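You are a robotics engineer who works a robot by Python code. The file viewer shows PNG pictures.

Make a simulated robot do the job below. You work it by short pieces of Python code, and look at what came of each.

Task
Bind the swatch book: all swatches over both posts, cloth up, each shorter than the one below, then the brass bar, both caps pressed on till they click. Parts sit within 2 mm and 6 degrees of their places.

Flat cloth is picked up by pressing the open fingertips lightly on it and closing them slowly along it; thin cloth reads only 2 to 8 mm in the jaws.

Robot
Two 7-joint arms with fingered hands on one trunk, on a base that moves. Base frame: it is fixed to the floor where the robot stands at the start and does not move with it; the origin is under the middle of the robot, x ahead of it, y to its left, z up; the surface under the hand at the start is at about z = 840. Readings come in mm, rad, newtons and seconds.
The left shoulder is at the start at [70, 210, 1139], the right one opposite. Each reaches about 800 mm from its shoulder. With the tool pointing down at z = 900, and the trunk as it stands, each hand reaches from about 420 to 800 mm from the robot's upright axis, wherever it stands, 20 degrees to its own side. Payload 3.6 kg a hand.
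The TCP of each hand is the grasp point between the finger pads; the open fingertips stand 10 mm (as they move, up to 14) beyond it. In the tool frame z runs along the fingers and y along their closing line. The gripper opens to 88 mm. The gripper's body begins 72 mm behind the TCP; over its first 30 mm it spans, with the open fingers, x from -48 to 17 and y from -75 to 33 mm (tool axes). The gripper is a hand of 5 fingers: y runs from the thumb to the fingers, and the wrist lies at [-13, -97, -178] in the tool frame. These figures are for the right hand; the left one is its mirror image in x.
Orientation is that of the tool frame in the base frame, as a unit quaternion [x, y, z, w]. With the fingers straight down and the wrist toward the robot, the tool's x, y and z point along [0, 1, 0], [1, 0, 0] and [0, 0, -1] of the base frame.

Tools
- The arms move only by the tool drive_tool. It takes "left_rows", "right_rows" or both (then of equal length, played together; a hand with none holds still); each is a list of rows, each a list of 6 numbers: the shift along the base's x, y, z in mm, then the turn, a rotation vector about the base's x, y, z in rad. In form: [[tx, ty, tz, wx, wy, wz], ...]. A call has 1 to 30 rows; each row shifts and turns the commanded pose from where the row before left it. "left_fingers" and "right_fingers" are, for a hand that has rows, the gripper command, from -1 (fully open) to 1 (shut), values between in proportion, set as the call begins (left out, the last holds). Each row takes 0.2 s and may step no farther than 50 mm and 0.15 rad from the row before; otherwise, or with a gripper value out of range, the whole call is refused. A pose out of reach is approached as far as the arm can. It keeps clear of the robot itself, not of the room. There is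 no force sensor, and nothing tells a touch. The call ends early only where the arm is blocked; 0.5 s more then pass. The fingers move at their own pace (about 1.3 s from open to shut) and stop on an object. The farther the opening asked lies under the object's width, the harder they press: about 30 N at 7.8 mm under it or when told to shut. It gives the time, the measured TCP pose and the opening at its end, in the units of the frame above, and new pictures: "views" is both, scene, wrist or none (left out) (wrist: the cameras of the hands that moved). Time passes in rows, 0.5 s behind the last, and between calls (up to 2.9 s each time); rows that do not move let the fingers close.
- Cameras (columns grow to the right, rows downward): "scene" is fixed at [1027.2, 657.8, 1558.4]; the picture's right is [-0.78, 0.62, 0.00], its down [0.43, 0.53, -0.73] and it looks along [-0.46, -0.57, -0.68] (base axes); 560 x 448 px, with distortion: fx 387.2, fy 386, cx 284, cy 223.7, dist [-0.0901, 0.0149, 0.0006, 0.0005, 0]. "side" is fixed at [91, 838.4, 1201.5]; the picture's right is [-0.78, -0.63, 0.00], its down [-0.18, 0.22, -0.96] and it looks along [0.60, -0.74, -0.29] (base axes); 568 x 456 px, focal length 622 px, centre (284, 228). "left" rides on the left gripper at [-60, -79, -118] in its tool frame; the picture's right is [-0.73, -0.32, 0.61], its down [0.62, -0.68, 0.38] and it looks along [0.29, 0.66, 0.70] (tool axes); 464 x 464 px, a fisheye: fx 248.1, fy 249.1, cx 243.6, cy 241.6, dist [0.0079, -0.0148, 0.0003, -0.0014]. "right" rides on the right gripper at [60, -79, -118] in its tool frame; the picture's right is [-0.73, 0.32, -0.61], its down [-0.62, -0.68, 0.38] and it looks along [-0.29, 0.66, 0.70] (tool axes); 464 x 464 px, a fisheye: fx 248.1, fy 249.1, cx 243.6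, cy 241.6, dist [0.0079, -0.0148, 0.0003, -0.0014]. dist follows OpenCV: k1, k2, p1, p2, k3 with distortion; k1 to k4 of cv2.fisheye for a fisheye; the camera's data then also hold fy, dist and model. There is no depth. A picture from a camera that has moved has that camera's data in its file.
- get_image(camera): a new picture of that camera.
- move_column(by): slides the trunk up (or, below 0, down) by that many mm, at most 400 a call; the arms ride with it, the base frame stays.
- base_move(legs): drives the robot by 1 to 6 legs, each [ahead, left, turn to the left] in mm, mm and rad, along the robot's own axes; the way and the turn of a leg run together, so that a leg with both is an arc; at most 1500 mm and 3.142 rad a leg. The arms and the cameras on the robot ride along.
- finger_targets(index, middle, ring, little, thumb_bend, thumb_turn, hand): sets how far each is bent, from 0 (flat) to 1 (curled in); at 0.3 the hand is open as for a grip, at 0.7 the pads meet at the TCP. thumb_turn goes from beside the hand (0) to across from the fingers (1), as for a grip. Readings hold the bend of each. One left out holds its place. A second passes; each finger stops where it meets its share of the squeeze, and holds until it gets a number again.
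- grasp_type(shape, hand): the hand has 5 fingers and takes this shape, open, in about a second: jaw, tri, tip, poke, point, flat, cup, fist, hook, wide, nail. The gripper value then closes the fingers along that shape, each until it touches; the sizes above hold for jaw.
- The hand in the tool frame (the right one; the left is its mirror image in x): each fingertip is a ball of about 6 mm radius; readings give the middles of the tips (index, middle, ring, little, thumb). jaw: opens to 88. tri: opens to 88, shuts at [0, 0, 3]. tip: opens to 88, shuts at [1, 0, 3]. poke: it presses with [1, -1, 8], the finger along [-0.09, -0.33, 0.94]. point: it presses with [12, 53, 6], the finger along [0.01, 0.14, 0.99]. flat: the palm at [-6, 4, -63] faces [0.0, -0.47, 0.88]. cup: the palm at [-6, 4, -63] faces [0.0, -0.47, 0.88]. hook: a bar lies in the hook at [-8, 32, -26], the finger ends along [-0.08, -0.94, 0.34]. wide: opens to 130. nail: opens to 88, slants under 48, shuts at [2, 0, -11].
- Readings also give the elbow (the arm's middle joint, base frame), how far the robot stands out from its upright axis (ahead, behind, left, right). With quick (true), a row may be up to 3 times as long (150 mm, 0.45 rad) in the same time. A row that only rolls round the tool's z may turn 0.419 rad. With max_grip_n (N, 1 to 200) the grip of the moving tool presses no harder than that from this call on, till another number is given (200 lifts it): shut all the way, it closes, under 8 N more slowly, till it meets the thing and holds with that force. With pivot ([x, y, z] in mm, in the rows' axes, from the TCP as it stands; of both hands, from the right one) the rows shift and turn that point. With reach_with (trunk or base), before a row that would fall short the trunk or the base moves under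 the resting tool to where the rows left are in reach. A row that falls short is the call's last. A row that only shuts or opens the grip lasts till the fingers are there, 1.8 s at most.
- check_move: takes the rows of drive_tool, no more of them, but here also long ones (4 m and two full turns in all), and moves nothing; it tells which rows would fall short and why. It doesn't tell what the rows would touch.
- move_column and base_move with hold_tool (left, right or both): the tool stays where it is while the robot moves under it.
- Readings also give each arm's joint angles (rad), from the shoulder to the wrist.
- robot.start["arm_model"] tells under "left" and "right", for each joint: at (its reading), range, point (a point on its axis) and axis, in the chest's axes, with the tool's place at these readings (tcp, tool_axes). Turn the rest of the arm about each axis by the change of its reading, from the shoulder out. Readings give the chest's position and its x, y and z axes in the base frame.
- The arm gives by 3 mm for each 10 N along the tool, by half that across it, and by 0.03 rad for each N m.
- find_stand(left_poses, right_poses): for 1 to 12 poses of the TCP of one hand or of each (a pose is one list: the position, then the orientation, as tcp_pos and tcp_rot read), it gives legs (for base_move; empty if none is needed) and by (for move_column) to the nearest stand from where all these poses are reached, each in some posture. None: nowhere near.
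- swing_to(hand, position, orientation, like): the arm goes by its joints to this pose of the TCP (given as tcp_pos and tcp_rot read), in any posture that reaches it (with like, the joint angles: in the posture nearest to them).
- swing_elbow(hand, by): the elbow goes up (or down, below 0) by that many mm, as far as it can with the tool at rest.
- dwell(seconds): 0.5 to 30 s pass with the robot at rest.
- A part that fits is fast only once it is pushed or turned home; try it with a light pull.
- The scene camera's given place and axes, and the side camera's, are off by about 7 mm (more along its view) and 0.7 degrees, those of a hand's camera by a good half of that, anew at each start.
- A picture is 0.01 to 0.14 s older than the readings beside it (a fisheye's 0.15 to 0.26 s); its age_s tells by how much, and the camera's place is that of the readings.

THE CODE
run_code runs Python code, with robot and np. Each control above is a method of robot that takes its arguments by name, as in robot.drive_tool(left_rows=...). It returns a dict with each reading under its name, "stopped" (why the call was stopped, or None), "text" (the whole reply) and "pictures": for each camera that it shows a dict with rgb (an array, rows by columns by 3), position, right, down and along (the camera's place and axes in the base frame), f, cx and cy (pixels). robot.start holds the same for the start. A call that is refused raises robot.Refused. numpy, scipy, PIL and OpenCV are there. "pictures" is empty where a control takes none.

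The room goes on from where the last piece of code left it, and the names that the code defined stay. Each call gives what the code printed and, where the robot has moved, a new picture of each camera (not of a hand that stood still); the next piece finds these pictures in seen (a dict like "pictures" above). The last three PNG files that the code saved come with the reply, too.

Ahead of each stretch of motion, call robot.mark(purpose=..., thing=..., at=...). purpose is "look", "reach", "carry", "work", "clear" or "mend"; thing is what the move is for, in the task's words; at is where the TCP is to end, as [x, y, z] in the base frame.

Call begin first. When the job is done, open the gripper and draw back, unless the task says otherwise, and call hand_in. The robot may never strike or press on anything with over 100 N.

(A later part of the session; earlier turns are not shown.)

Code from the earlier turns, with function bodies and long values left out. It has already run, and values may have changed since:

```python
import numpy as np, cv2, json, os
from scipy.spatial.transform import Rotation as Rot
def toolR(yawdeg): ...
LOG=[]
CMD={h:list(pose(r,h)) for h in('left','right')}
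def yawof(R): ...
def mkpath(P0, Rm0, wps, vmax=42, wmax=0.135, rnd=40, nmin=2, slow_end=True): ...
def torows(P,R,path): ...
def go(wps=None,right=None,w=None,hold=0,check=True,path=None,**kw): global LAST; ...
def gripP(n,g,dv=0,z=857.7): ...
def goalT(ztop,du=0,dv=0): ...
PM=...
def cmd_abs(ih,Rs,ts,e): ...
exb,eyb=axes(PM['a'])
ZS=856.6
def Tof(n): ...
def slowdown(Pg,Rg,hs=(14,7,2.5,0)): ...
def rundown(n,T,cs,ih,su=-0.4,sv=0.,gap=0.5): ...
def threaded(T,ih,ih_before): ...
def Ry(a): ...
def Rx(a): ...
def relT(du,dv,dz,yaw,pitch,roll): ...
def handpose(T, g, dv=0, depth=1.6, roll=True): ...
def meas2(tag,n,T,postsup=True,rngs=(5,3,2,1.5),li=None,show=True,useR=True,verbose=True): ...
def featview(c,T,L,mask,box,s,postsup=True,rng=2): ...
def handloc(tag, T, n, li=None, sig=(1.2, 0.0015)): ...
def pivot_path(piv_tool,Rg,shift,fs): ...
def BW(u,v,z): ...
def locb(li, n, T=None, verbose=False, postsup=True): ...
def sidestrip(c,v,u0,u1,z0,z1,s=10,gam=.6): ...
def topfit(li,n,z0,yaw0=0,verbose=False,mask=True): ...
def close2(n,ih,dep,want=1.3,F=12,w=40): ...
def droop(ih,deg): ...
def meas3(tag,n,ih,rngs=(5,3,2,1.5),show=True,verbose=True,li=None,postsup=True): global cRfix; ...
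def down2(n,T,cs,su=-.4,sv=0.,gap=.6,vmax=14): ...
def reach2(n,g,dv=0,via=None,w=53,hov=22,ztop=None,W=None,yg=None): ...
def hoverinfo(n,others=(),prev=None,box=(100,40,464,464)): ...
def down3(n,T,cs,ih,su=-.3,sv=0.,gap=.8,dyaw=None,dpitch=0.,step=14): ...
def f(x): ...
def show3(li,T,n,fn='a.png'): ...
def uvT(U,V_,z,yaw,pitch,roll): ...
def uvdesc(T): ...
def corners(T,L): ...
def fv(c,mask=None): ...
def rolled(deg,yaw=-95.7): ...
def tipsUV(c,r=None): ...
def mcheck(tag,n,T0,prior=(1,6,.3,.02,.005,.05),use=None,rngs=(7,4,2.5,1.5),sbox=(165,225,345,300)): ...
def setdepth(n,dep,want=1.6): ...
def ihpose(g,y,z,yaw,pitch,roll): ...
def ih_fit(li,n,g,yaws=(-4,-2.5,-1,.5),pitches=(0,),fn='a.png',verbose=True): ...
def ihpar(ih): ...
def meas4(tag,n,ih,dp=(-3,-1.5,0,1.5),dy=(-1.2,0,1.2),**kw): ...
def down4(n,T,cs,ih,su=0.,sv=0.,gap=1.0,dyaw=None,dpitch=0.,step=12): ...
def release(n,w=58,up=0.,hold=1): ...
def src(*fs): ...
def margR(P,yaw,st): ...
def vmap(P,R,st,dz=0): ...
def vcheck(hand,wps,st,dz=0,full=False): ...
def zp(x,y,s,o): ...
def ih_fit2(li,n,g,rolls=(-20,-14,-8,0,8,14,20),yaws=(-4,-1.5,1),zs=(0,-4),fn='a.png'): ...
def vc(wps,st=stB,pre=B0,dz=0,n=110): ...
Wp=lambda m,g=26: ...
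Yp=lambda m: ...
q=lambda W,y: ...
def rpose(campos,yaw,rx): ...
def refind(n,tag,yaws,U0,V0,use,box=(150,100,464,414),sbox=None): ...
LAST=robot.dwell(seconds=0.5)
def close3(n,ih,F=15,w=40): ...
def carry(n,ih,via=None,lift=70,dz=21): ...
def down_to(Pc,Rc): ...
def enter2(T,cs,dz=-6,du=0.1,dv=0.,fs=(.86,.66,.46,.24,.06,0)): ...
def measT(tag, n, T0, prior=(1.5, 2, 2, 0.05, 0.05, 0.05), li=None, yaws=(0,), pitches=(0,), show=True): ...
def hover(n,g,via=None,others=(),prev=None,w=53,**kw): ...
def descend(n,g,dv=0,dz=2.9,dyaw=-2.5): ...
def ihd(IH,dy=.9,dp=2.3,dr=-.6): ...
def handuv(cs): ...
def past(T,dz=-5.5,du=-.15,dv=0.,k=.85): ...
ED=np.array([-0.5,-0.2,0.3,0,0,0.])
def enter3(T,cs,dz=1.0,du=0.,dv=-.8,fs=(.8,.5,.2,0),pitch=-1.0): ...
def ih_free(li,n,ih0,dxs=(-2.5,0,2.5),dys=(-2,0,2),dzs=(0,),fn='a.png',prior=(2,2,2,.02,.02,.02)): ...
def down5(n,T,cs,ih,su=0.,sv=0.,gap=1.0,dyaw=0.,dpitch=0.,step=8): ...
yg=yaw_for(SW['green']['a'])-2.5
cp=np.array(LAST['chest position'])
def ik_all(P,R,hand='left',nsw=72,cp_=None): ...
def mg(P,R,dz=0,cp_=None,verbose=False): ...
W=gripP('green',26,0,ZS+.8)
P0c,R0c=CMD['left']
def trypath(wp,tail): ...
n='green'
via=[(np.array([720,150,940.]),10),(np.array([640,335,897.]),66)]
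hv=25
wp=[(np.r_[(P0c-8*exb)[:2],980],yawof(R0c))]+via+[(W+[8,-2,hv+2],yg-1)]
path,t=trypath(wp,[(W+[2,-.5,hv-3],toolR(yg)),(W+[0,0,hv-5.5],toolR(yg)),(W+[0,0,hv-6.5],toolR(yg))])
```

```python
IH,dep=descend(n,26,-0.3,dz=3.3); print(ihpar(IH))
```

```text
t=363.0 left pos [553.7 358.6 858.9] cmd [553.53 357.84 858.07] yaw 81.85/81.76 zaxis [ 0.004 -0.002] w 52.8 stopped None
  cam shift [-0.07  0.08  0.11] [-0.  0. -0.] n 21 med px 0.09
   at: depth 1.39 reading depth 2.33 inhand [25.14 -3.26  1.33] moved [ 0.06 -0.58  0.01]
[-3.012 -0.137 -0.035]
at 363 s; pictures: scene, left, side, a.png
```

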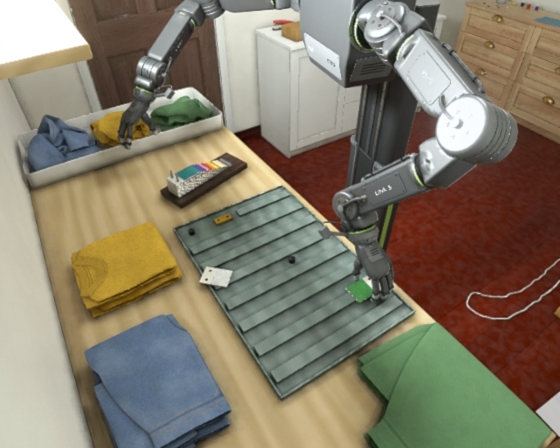

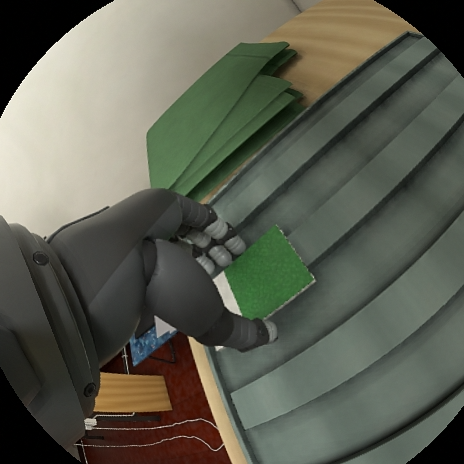

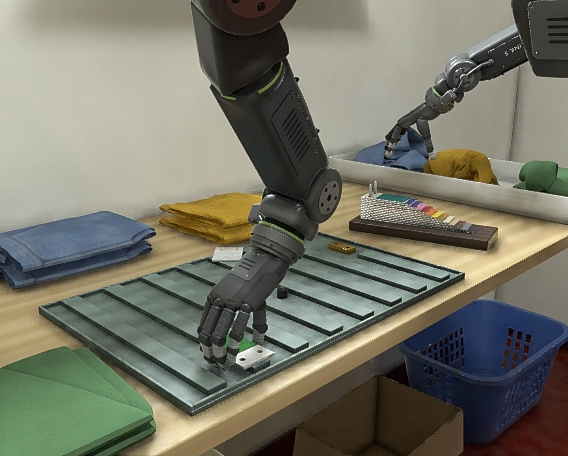

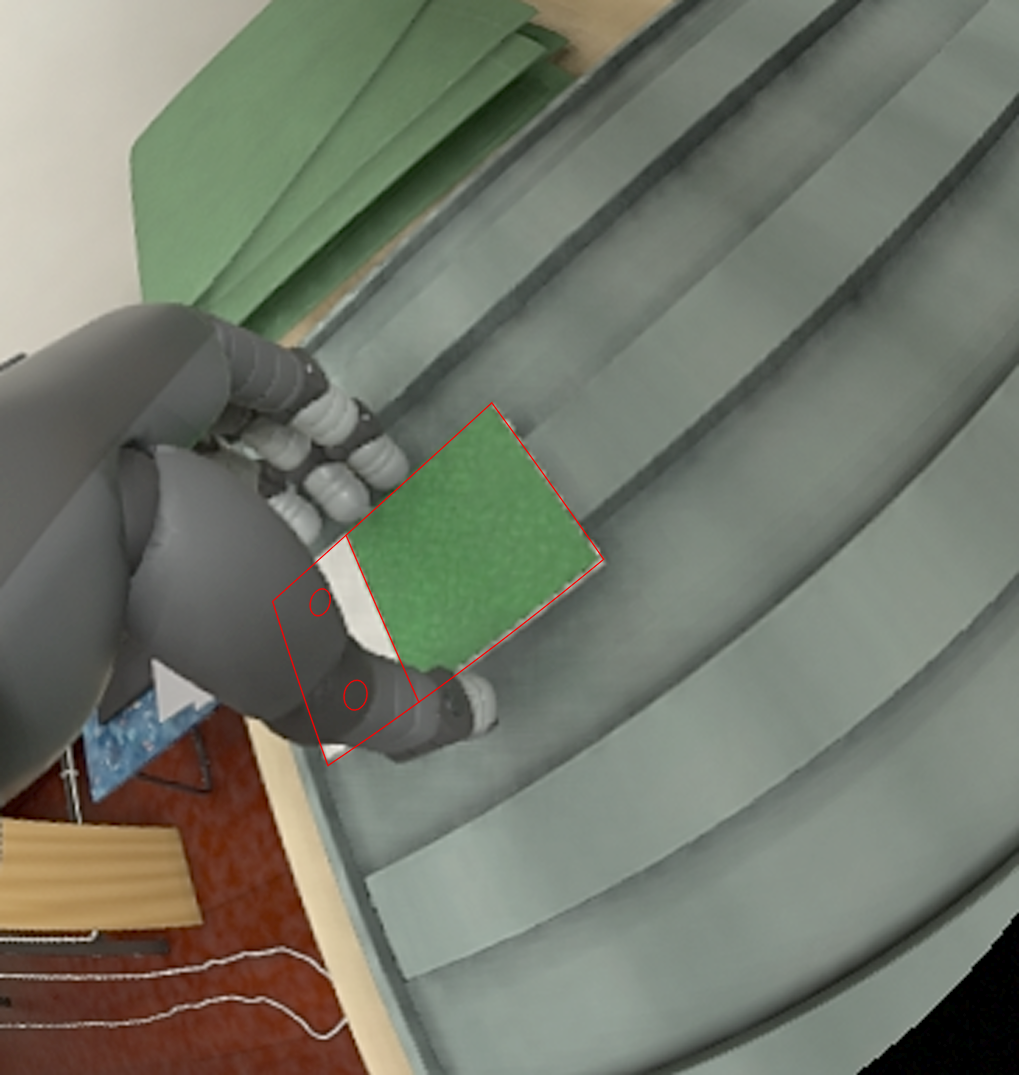

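```python
li=len(LOG)-1
IH2=ih_free(li,n,ihpose(25.5,-.5,2.3,-2.5,0,0),dzs=(-1,0,1),prior=(2,2,2,.004,.004,.02))
robot.get_image(camera='left'); 
print(LAST['left_fingertips'])
```

```text
score 41 inhand [26.19 -1.4   3.09] ypr [-2.77 -0.13 -0.1 ] at grip y,z [-0.13  3.15]
[[-4.6, 31.9, 3.4], [8.8, 31.9, 3.2], [23.3, 33.0, 0.4], [36.2, 33.7, -11.2], [-0.2, -33.3, 2.6]]
at 363 s; pictures: a.png
```

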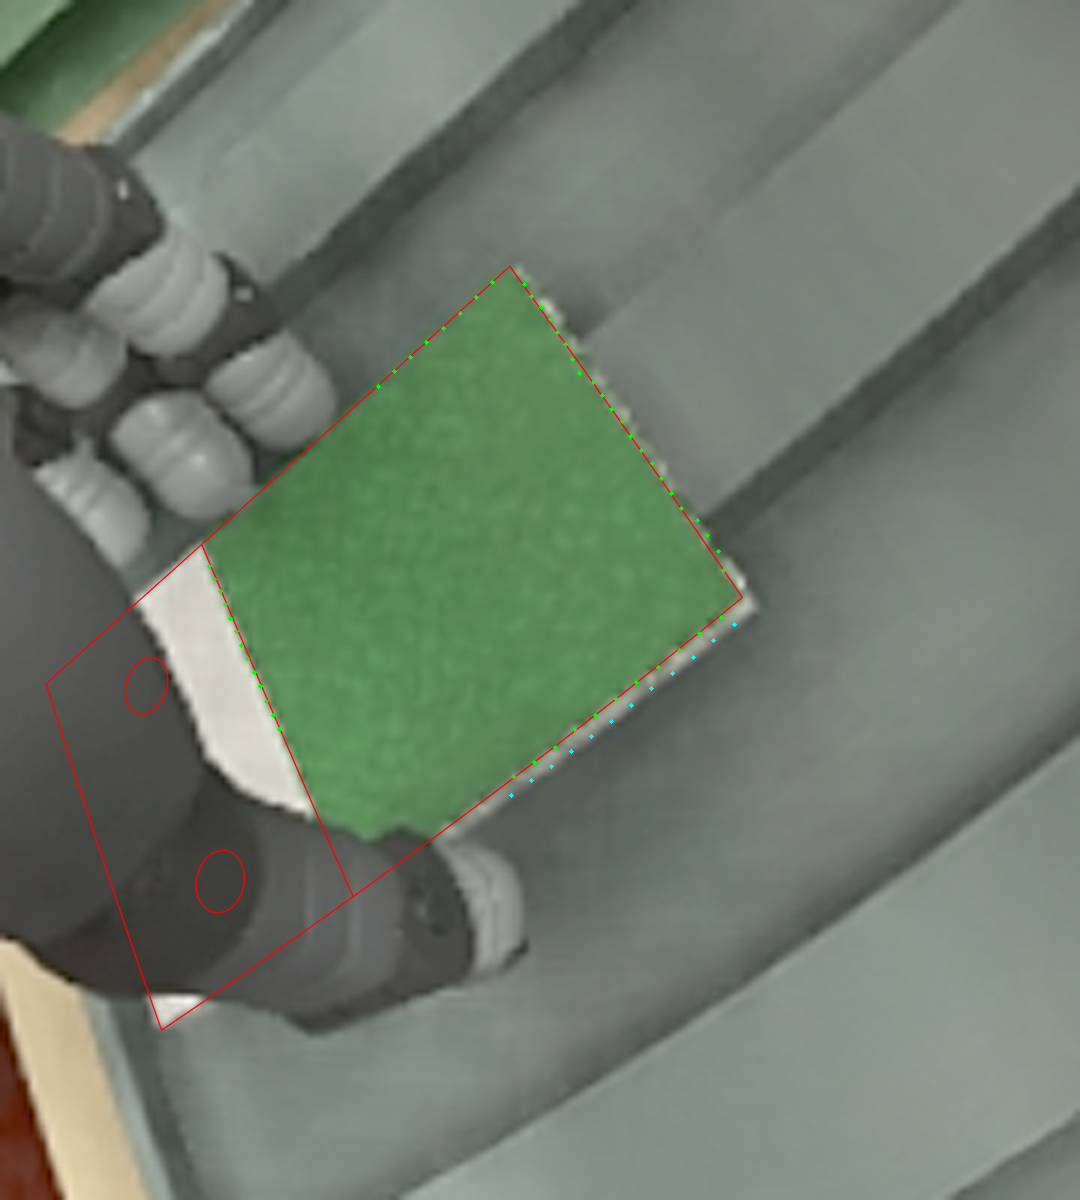

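```python
IH=close3(n,IH2); IH=ih_free(len(LOG)-1,n,IH,dzs=(-1,0,1),prior=(2,2,2,.03,.03,.03))
```

```text
t=364.7 left pos [553.2 358.8 859.1] cmd [553.53 357.84 858.07] yaw 81.85/81.76 zaxis [ 0.004 -0.002] w 42.1 stopped None
[[-5.8, 27.3, 3.9], [9.2, 27.4, 2.8], [22.8, 25.8, 0.1], [35.0, 23.3, -11.3], [-0.4, -29.4, 3.5]]
score 44 inhand [25.08 -1.6   2.11] yaw,pitch,roll [-4.01 -0.3  -0.8 ] at grip y,z [0.16 2.24] w 42.1
score 45 inhand [25.08 -1.51  2.11] ypr [-3.93 -0.32 -0.75] at grip y,z [0.21 2.26]
at 365 s; pictures: scene, left, side, a.png
```

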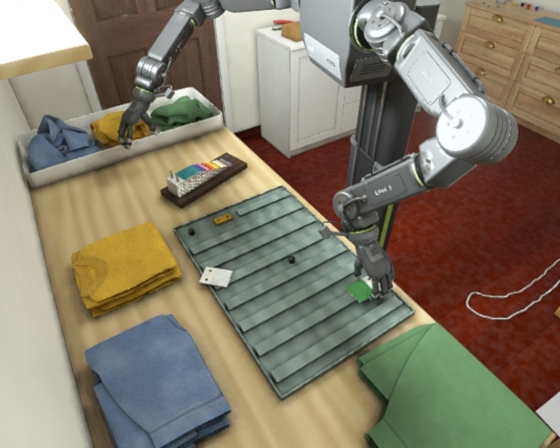

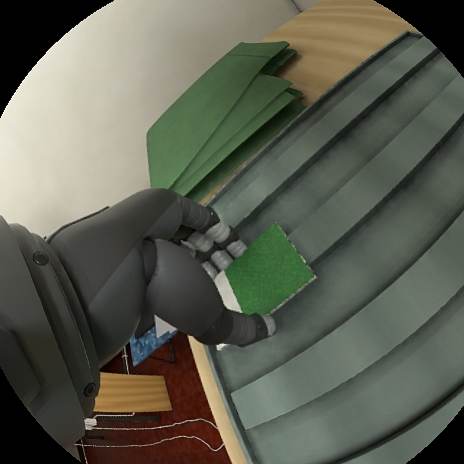

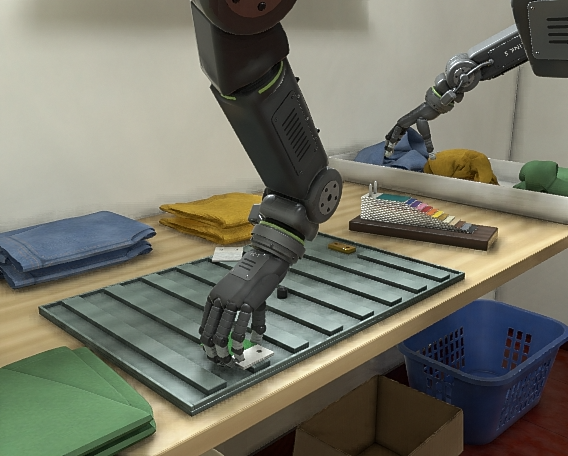

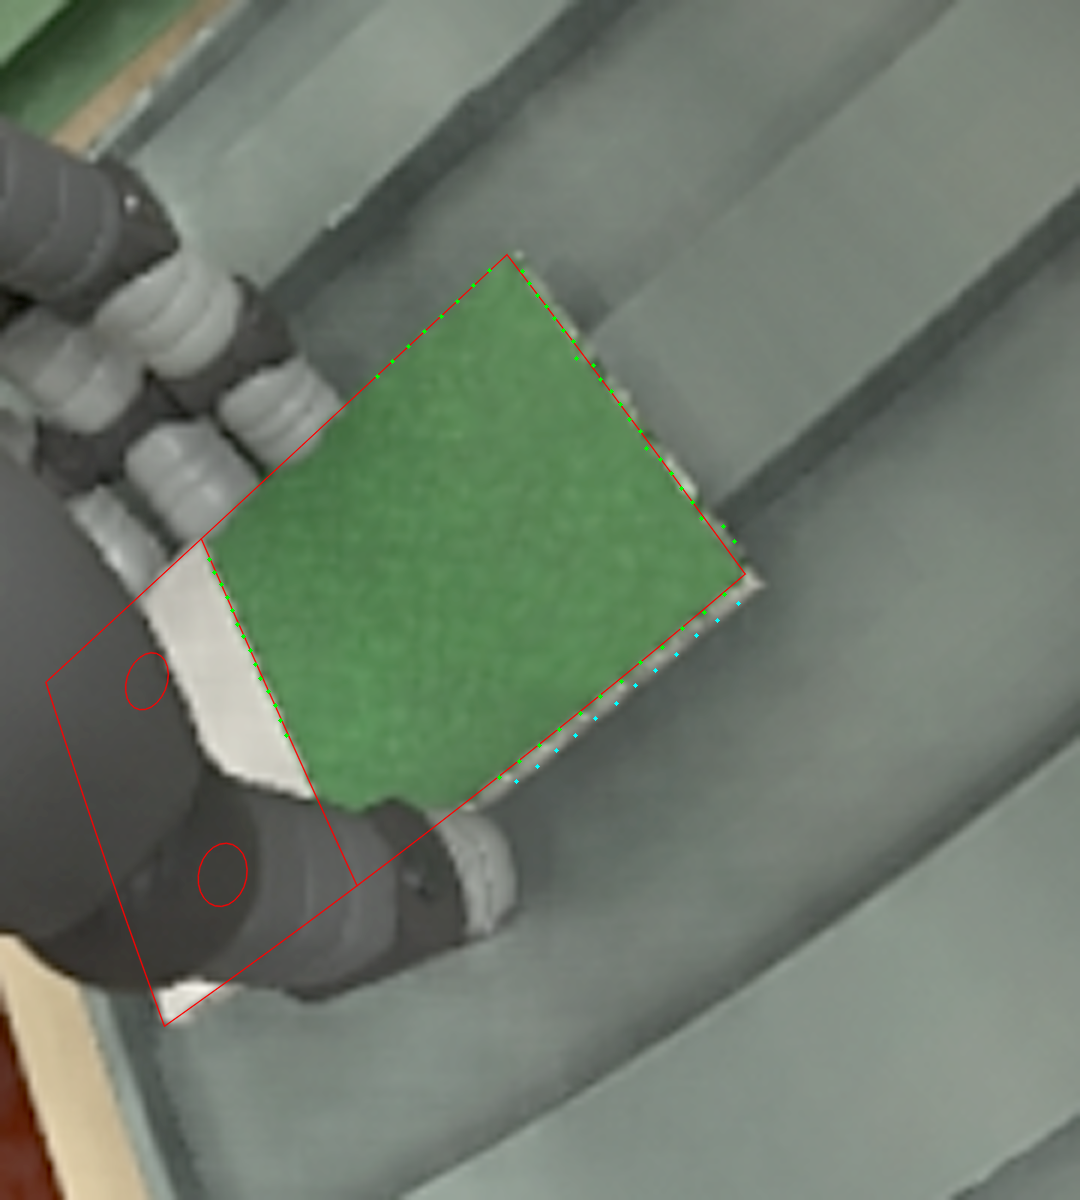

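```python
IHd=ihd(IH,dy=.5,dp=4,dr=-.5)
Pg,Rg=cmd_abs(IHd,*goalT(PM['zt']+12),ED); P0c,R0c=CMD['left']
wp=[(P0c+[2,0,24],R0c),(np.array([640,335,898.]),66),(np.array([720,150,948.]),10),(Pg+[0,0,40],Rg),(Pg+[0,0,22],Rg)]
path=mkpath(P0c,R0c,wp,vmax=45,wmax=0.138,rnd=30)+slowdown(Pg,Rg)
print(len(path),Pg); print(np.array([np.r_[p,yawof(R)] for p,R in path]).round(0))
print(robot.check_move(left_rows=torows(*CMD['left'],path)[:30])['text'].split('\n')[0])
```

```text
28 [ 701.946 -225.59   947.448]
[[ 557.  357.  875.   81.]
 [ 592.  348.  889.   75.]
 [ 629.  335.  897.   67.]
 [ 649.  313.  904.   59.]
 [ 660.  288.  911.   52.]
 [ 672.  262.  918.   44.]
 [ 683.  236.  925.   36.]
 [ 694.  210.  932.   28.]
 [ 705.  184.  939.   20.]
 [ 715.  158.  945.   13.]
 [ 719.  129.  950.    5.]
 [ 718.   99.  953.   -3.]
 [ 716.   69.  957.  -10.]
 [ 715.   38.  960.  -18.]
 [ 713.    8.  963.  -25.]
 [ 712.  -23.  966.  -33.]
 [ 710.  -53.  969.  -40.]
 [ 709.  -83.  973.  -48.]
 [ 707. -114.  976.  -55.]
 [ 706. -144.  979.  -63.]
 [ 704. -175.  982.  -70.]
 [ 703. -205.  985.  -78.]
 [ 702. -225.  980.  -83.]
 [ 702. -226.  969.  -83.]
 [ 702. -226.  961.  -83.]
 [ 702. -226.  954.  -83.]
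 [ 702. -226.  950.  -83.]
 [ 702. -226.  947.  -83.]]
every row is in reach
at 365 s; pictures: scene, side
```

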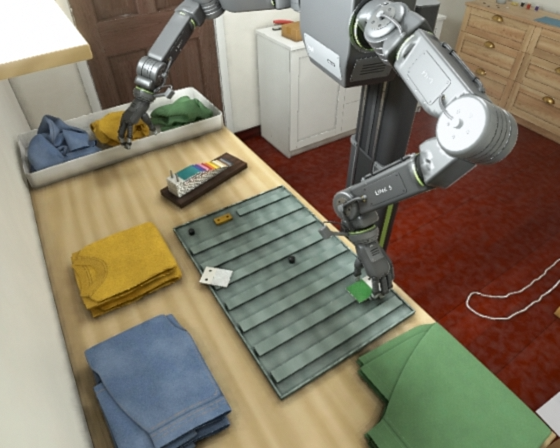

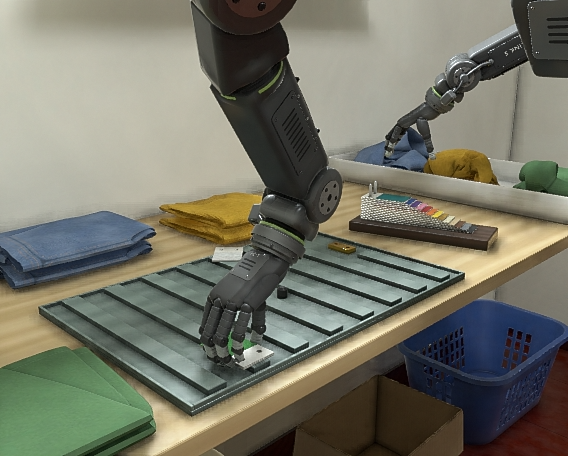

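```python
robot.mark(purpose='carry',thing='green swatch onto the posts',at=[float(Pg[0]),float(Pg[1]),917.])
path=[(P0c+[0,0,7],R0c)]+path
go(path=path,hold=1)
T,cs,IH=meas4('high',n,IHd,dp=(-5,-2.5,0,2.5,5)); handuv(cs)
```

```text
t=372.0 left pos [ 701.5 -223.4  949.9] cmd [ 701.95 -225.59  947.45] yaw -82.69/-82.89 zaxis [ 0.065 -0.012] w 42.1 stopped None
score 50 inhand [24.95 -1.42  2.33] yaw,pitch,roll [-3.54  1.86 -1.43] at grip y,z [0.12 1.52] w 42.1
  view 0 shift [-1.08 -0.6  -0.8 ] [-0.3  0.4  0.7] {0: (11, -0.21), 1: (8, 0.01), 3: (13, 0.02), 4: (22, 0.03), 6: (12, 0.17)} posts  board (56, 0.04)
  view 1 shift [ 0.   -0.02 -0.02] [-0. -0.  0.] {1: (8, -0.2), 7: (9, 0.08)} posts  board 
  sigma [0.33 0.5  0.45] [0.54 0.54 0.46] {}
high rel [-0.19  1.12 15.32  0.29  1.38  0.36] | track uvz [-0.09  0.7   1.94] [-2.   1.   1.8] | inhand [24.84 -1.72  2.23] [-3.59  2.22 -1.73] at grip y,z [-0.16  1.27] w 42.1
hand uvz vision [-25.18   0.86 949.39] reading-vision [0.05 1.54 0.51]
at 372 s; pictures: scene, left, side, a.png
```

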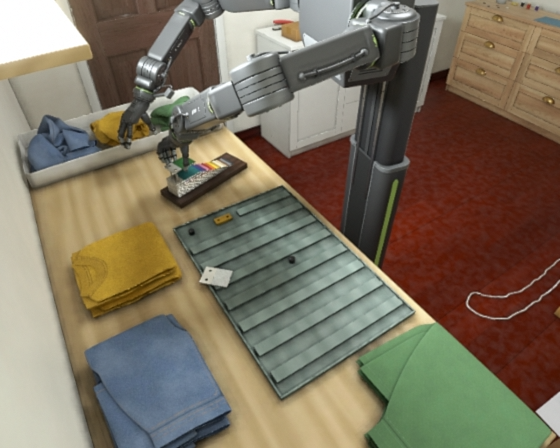

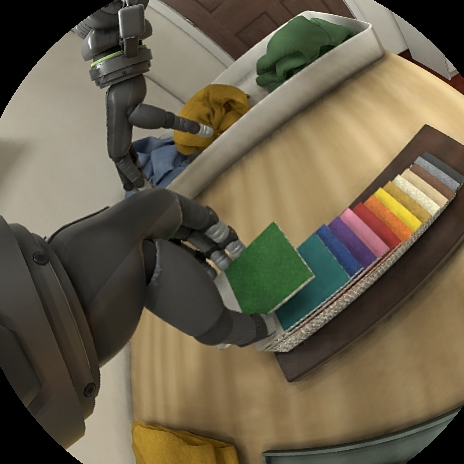

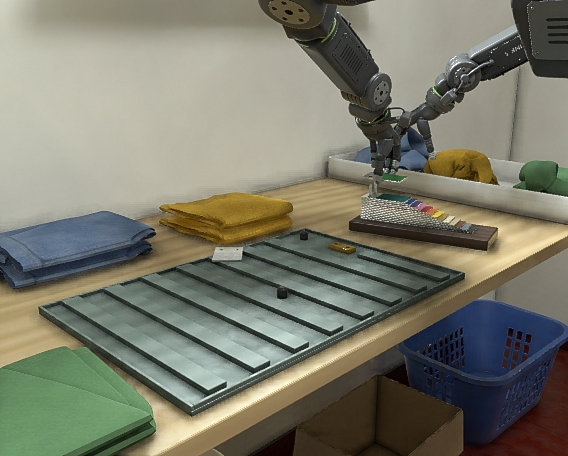

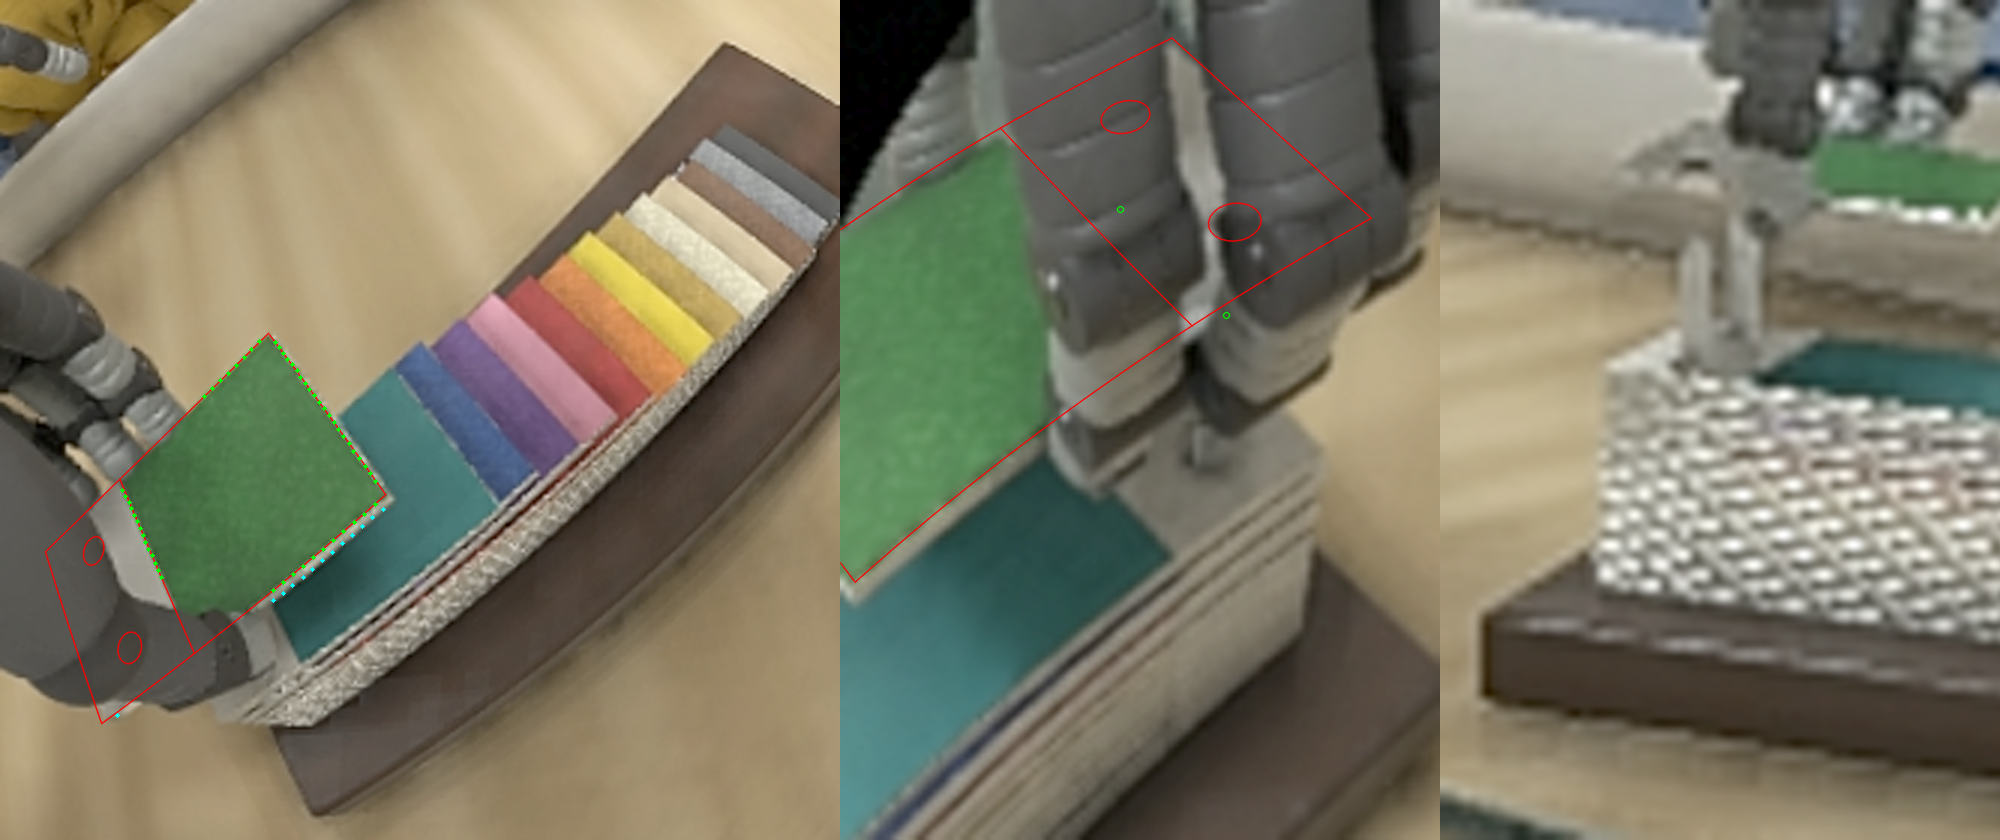

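```python
enter3(T,cs,dz=1.8,du=0,dv=-.3,pitch=-0.5)
T,cs,IH=meas4('in',n,IH); handuv(cs)
```

```text
t=373.3 left pos [ 702.2 -224.9  935.7] cmd [ 702.4  -226.95  933.92] yaw -83.04/-82.89 zaxis [ 0.065 -0.01 ] w 42.1 stopped None
score 48 inhand [25.12 -1.27  1.7 ] yaw,pitch,roll [-3.05  0.45 -1.88] at grip y,z [0.07 1.5 ] w 42.1
  view 0 shift [ 1.37 -1.64 -0.77] [-0.4 -0.4  0.8] {0: (11, -0.18), 1: (8, -0.01), 3: (13, -0.02), 4: (22, 0.09), 6: (12, 0.15)} posts  board (54, 0.05)
  view 1 shift [ 0.01 -0.04 -0.02] [-0. -0.  0.] {1: (7, -0.13), 7: (8, 0.1)} posts  board 
  sigma [0.31 0.51 0.47] [0.54 0.57 0.47] {}
in rel [-1.04  0.72  2.1  -0.3   2.91  0.91] | track uvz [-1.21  1.95  1.46] [-1.3  2.4  0.8] | inhand [25.   -1.5   1.43] [-3.02  0.63 -2.19] at grip y,z [-0.19  1.16] w 42.1
hand uvz vision [-26.12   0.7  935.39] reading-vision [1.39 0.1  0.31]
at 373 s; pictures: scene, left, side, a.png
```

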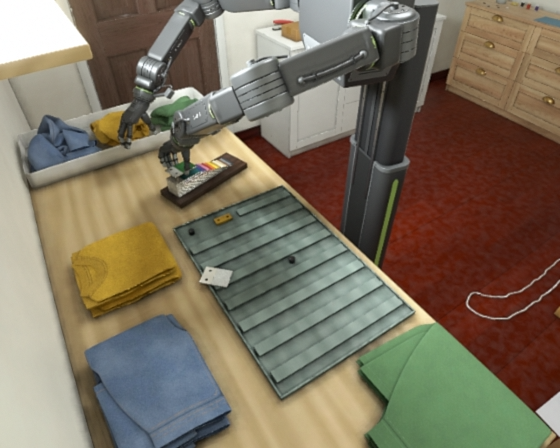

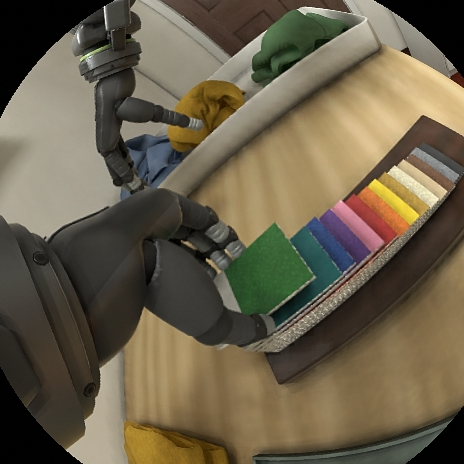

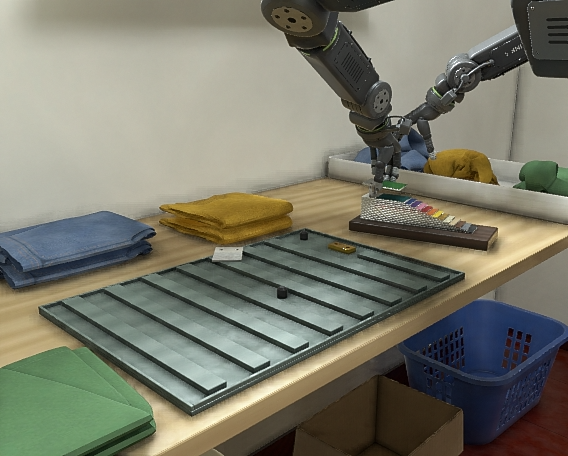

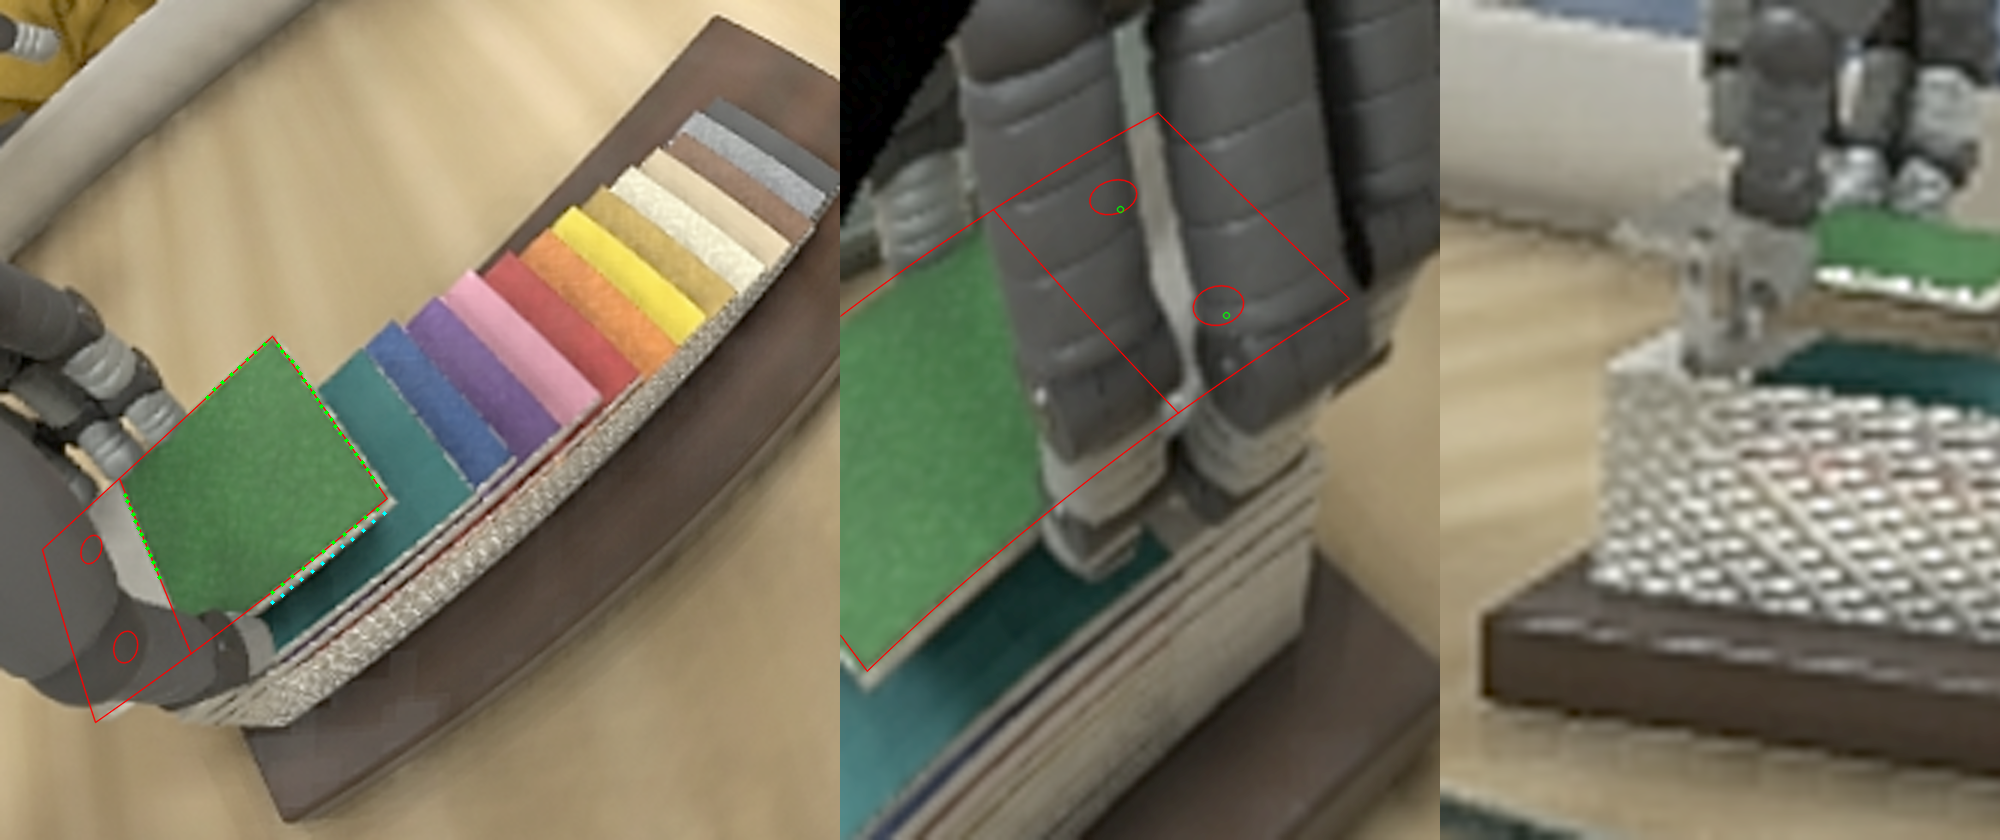

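```python
past(T,dz=-5.,du=-.1,dv=-.1,k=1.0)
T,cs,IH=meas4('in2',n,IH); handuv(cs)
```

```text
t=374.7 left pos [ 702.8 -226.9  927.7] cmd [ 703.47 -227.59  926.82] yaw -83.04/-82.89 zaxis [ 0.065 -0.012] w 42.1 stopped None
score 49 inhand [24.98 -1.33  2.5 ] yaw,pitch,roll [-3.44  2.12 -1.49] at grip y,z [0.16 1.58] w 42.1
  view 0 shift [ 0.43 -1.11 -0.42] [-0.1 -0.7  0. ] {0: (11, -0.2), 1: (8, 0.03), 3: (13, -0.04), 4: (22, 0.07), 6: (12, 0.2)} posts  board (53, 0.05)
  view 1 shift [0.11 0.   0.02] [ 0. -0. -0.] {1: (8, -0.02), 4: (3, -0.4), 7: (8, 0.02)} posts  board 
  sigma [0.29 0.5  0.44] [0.54 0.54 0.46] {}
in2 rel [ 0.41 -0.94 -5.77  0.14  1.22  0.32] | track uvz [-0.66  1.1   1.66] [-2.4  1.6  2. ] | inhand [24.89 -1.5   2.41] [-3.42  2.34 -1.69] at grip y,z [-0.02  1.39] w 42.1
hand uvz vision [-24.63  -0.98 928.48] reading-vision [ 0.13 -0.29 -0.78]
at 375 s; pictures: scene, left, side, a.png
```

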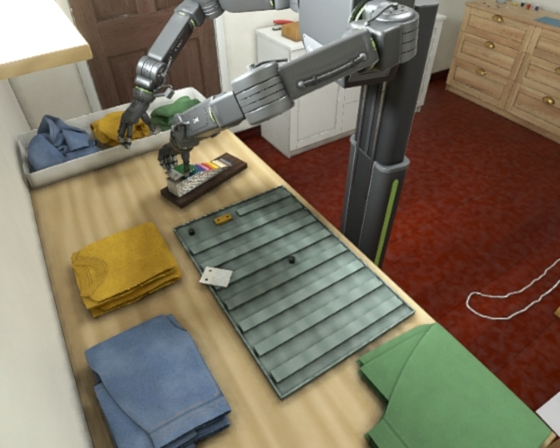

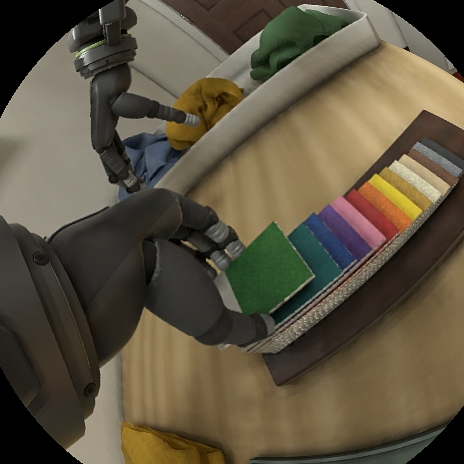

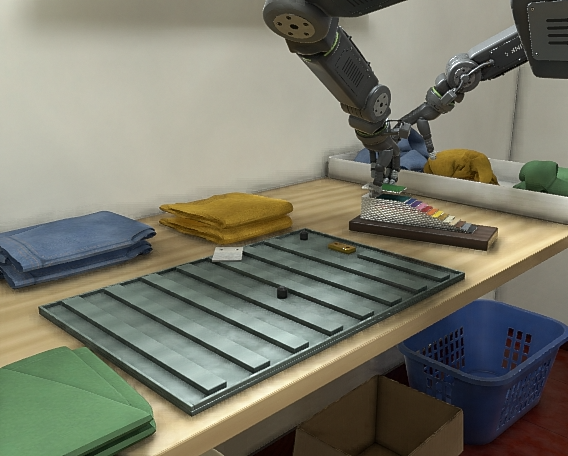

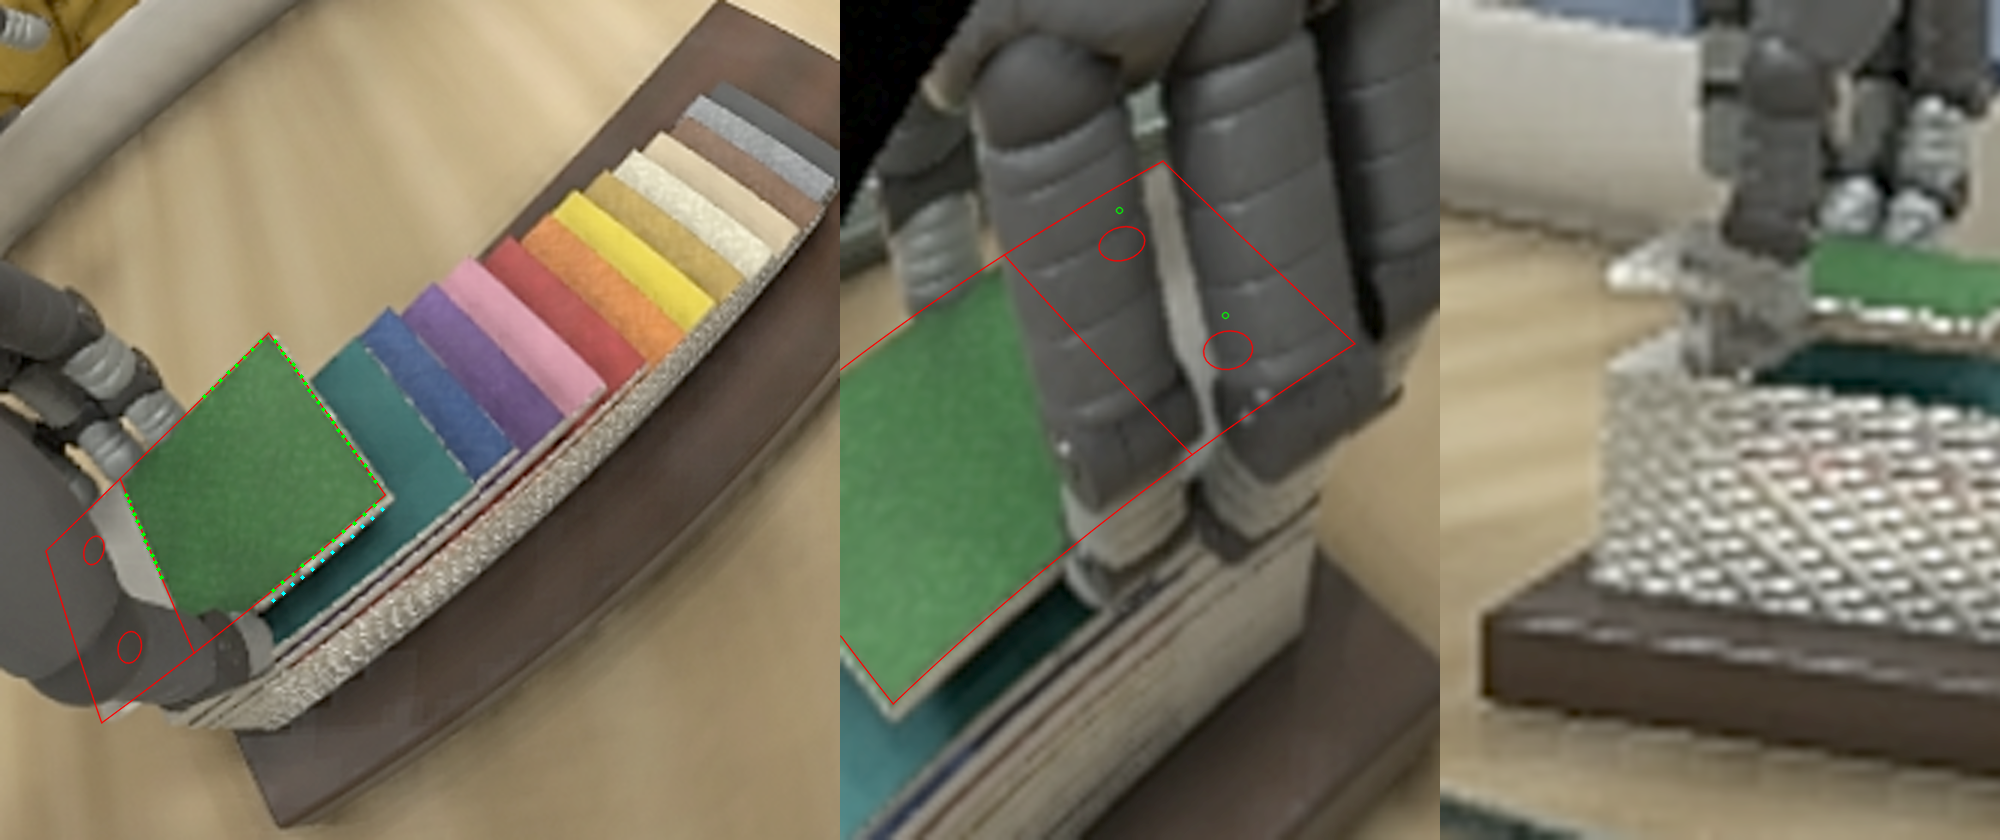

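```python
down5(n,T,cs,IH,su=-.3,sv=.8,gap=1.2,dyaw=0,dpitch=1.0)
T,cs,IH=meas4('bot',n,IH); handuv(cs)
```

```text
down by 9.8
t=375.6 left pos [ 701.5 -225.5  919.9] cmd [ 703.04 -226.86  917.45] yaw -83.03/-82.87 zaxis [ 0.051 -0.011] w 42.2 stopped None
score 46 inhand [24.78 -1.05  1.65] yaw,pitch,roll [-3.41 -0.09 -1.82] at grip y,z [0.43 1.69] w 42.2
  view 0 shift [ 0.74 -1.17 -0.59] [0.4 0.1 0.2] {1: (8, -0.09), 3: (12, 0.01), 4: (22, 0.11), 6: (12, -0.47)} posts  board (54, 0.06)
  view 1 shift [0.01 0.19 0.1 ] [ 0.  0. -0.] {0: (2, -1.52), 1: (2, -1.48), 4: (1, -1.74), 7: (8, -0.26)} posts  board 
  sigma [0.32 0.55 0.57] [0.94 0.69 0.53] {}
bot rel [  0.17   1.   -13.78  -1.09   2.26  -6.18] | track uvz [-0.32  1.02  3.17] [ 1.1 -4.1 -0.5] | inhand [24.55 -2.76  2.23] [-2.31  0.68  5.  ] at grip y,z [-1.77  1.94] w 42.2
hand uvz vision [-24.58  -0.26 920.62] reading-vision [-0.94  0.6  -0.72]
at 376 s; pictures: scene, left, side, a.png
```

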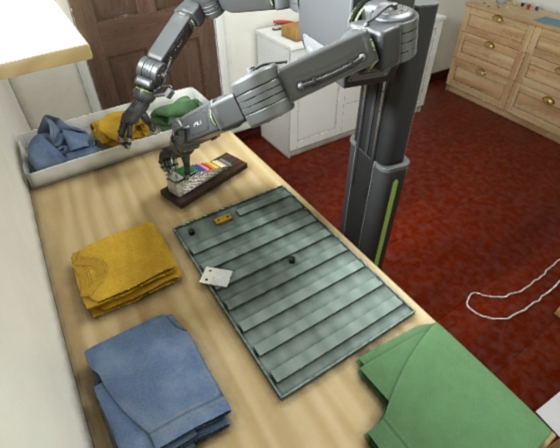

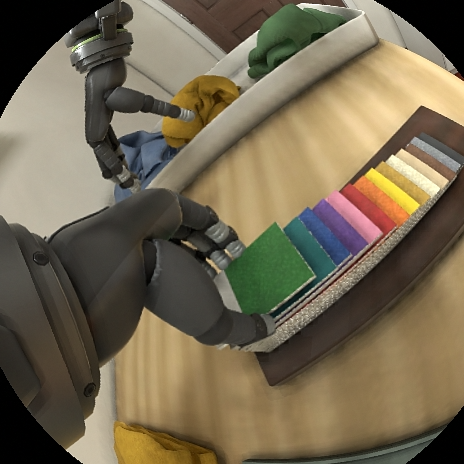

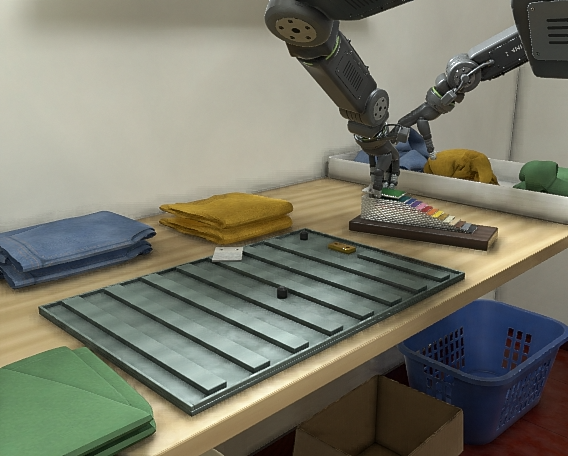

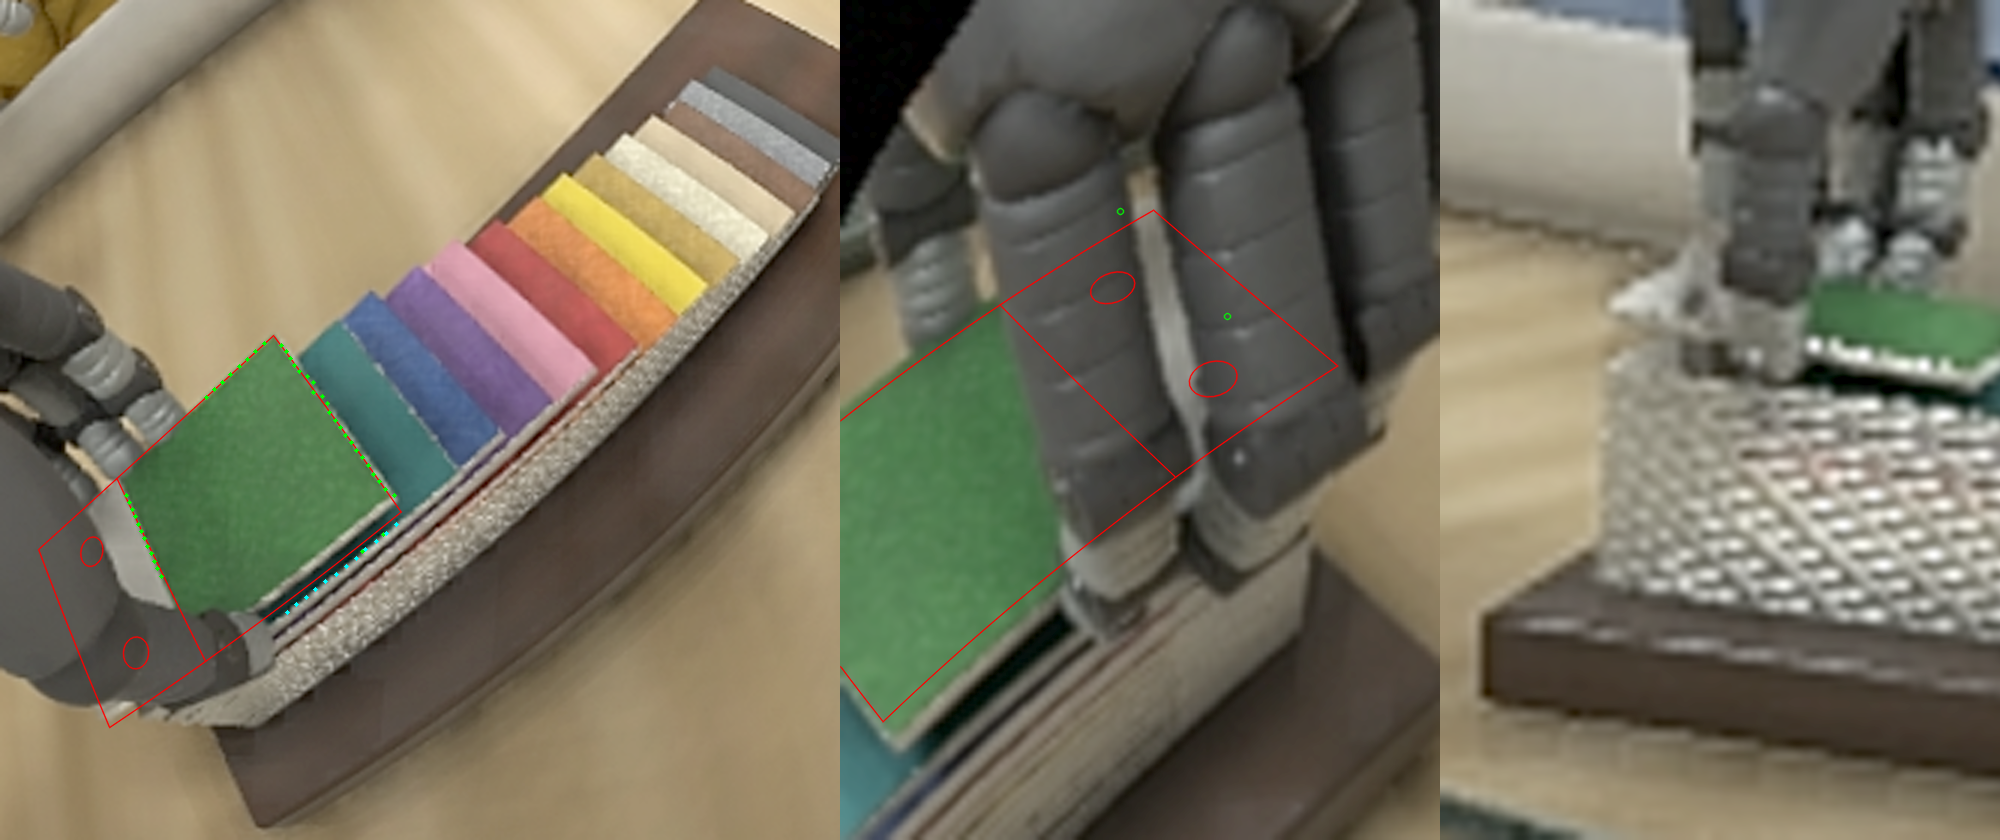

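```python
release(n,up=-1.5,hold=2); li=len(LOG)-1; T,cs=locb(li,n,goalT(910.6))
```

```text
t=376.9 left pos [ 702.8 -224.7  917.7] cmd [ 703.04 -226.86  915.95] yaw -82.80/-82.87 zaxis [ 0.051 -0.013] w 57.7 stopped None
top [  0.43  -0.73 -23.03  -0.95   0.08   0.1 ] hand uvz [-24.55   0.81 917.32] track [-0.68  2.    1.38]
at 377 s; pictures: scene, left, side, a.png
```

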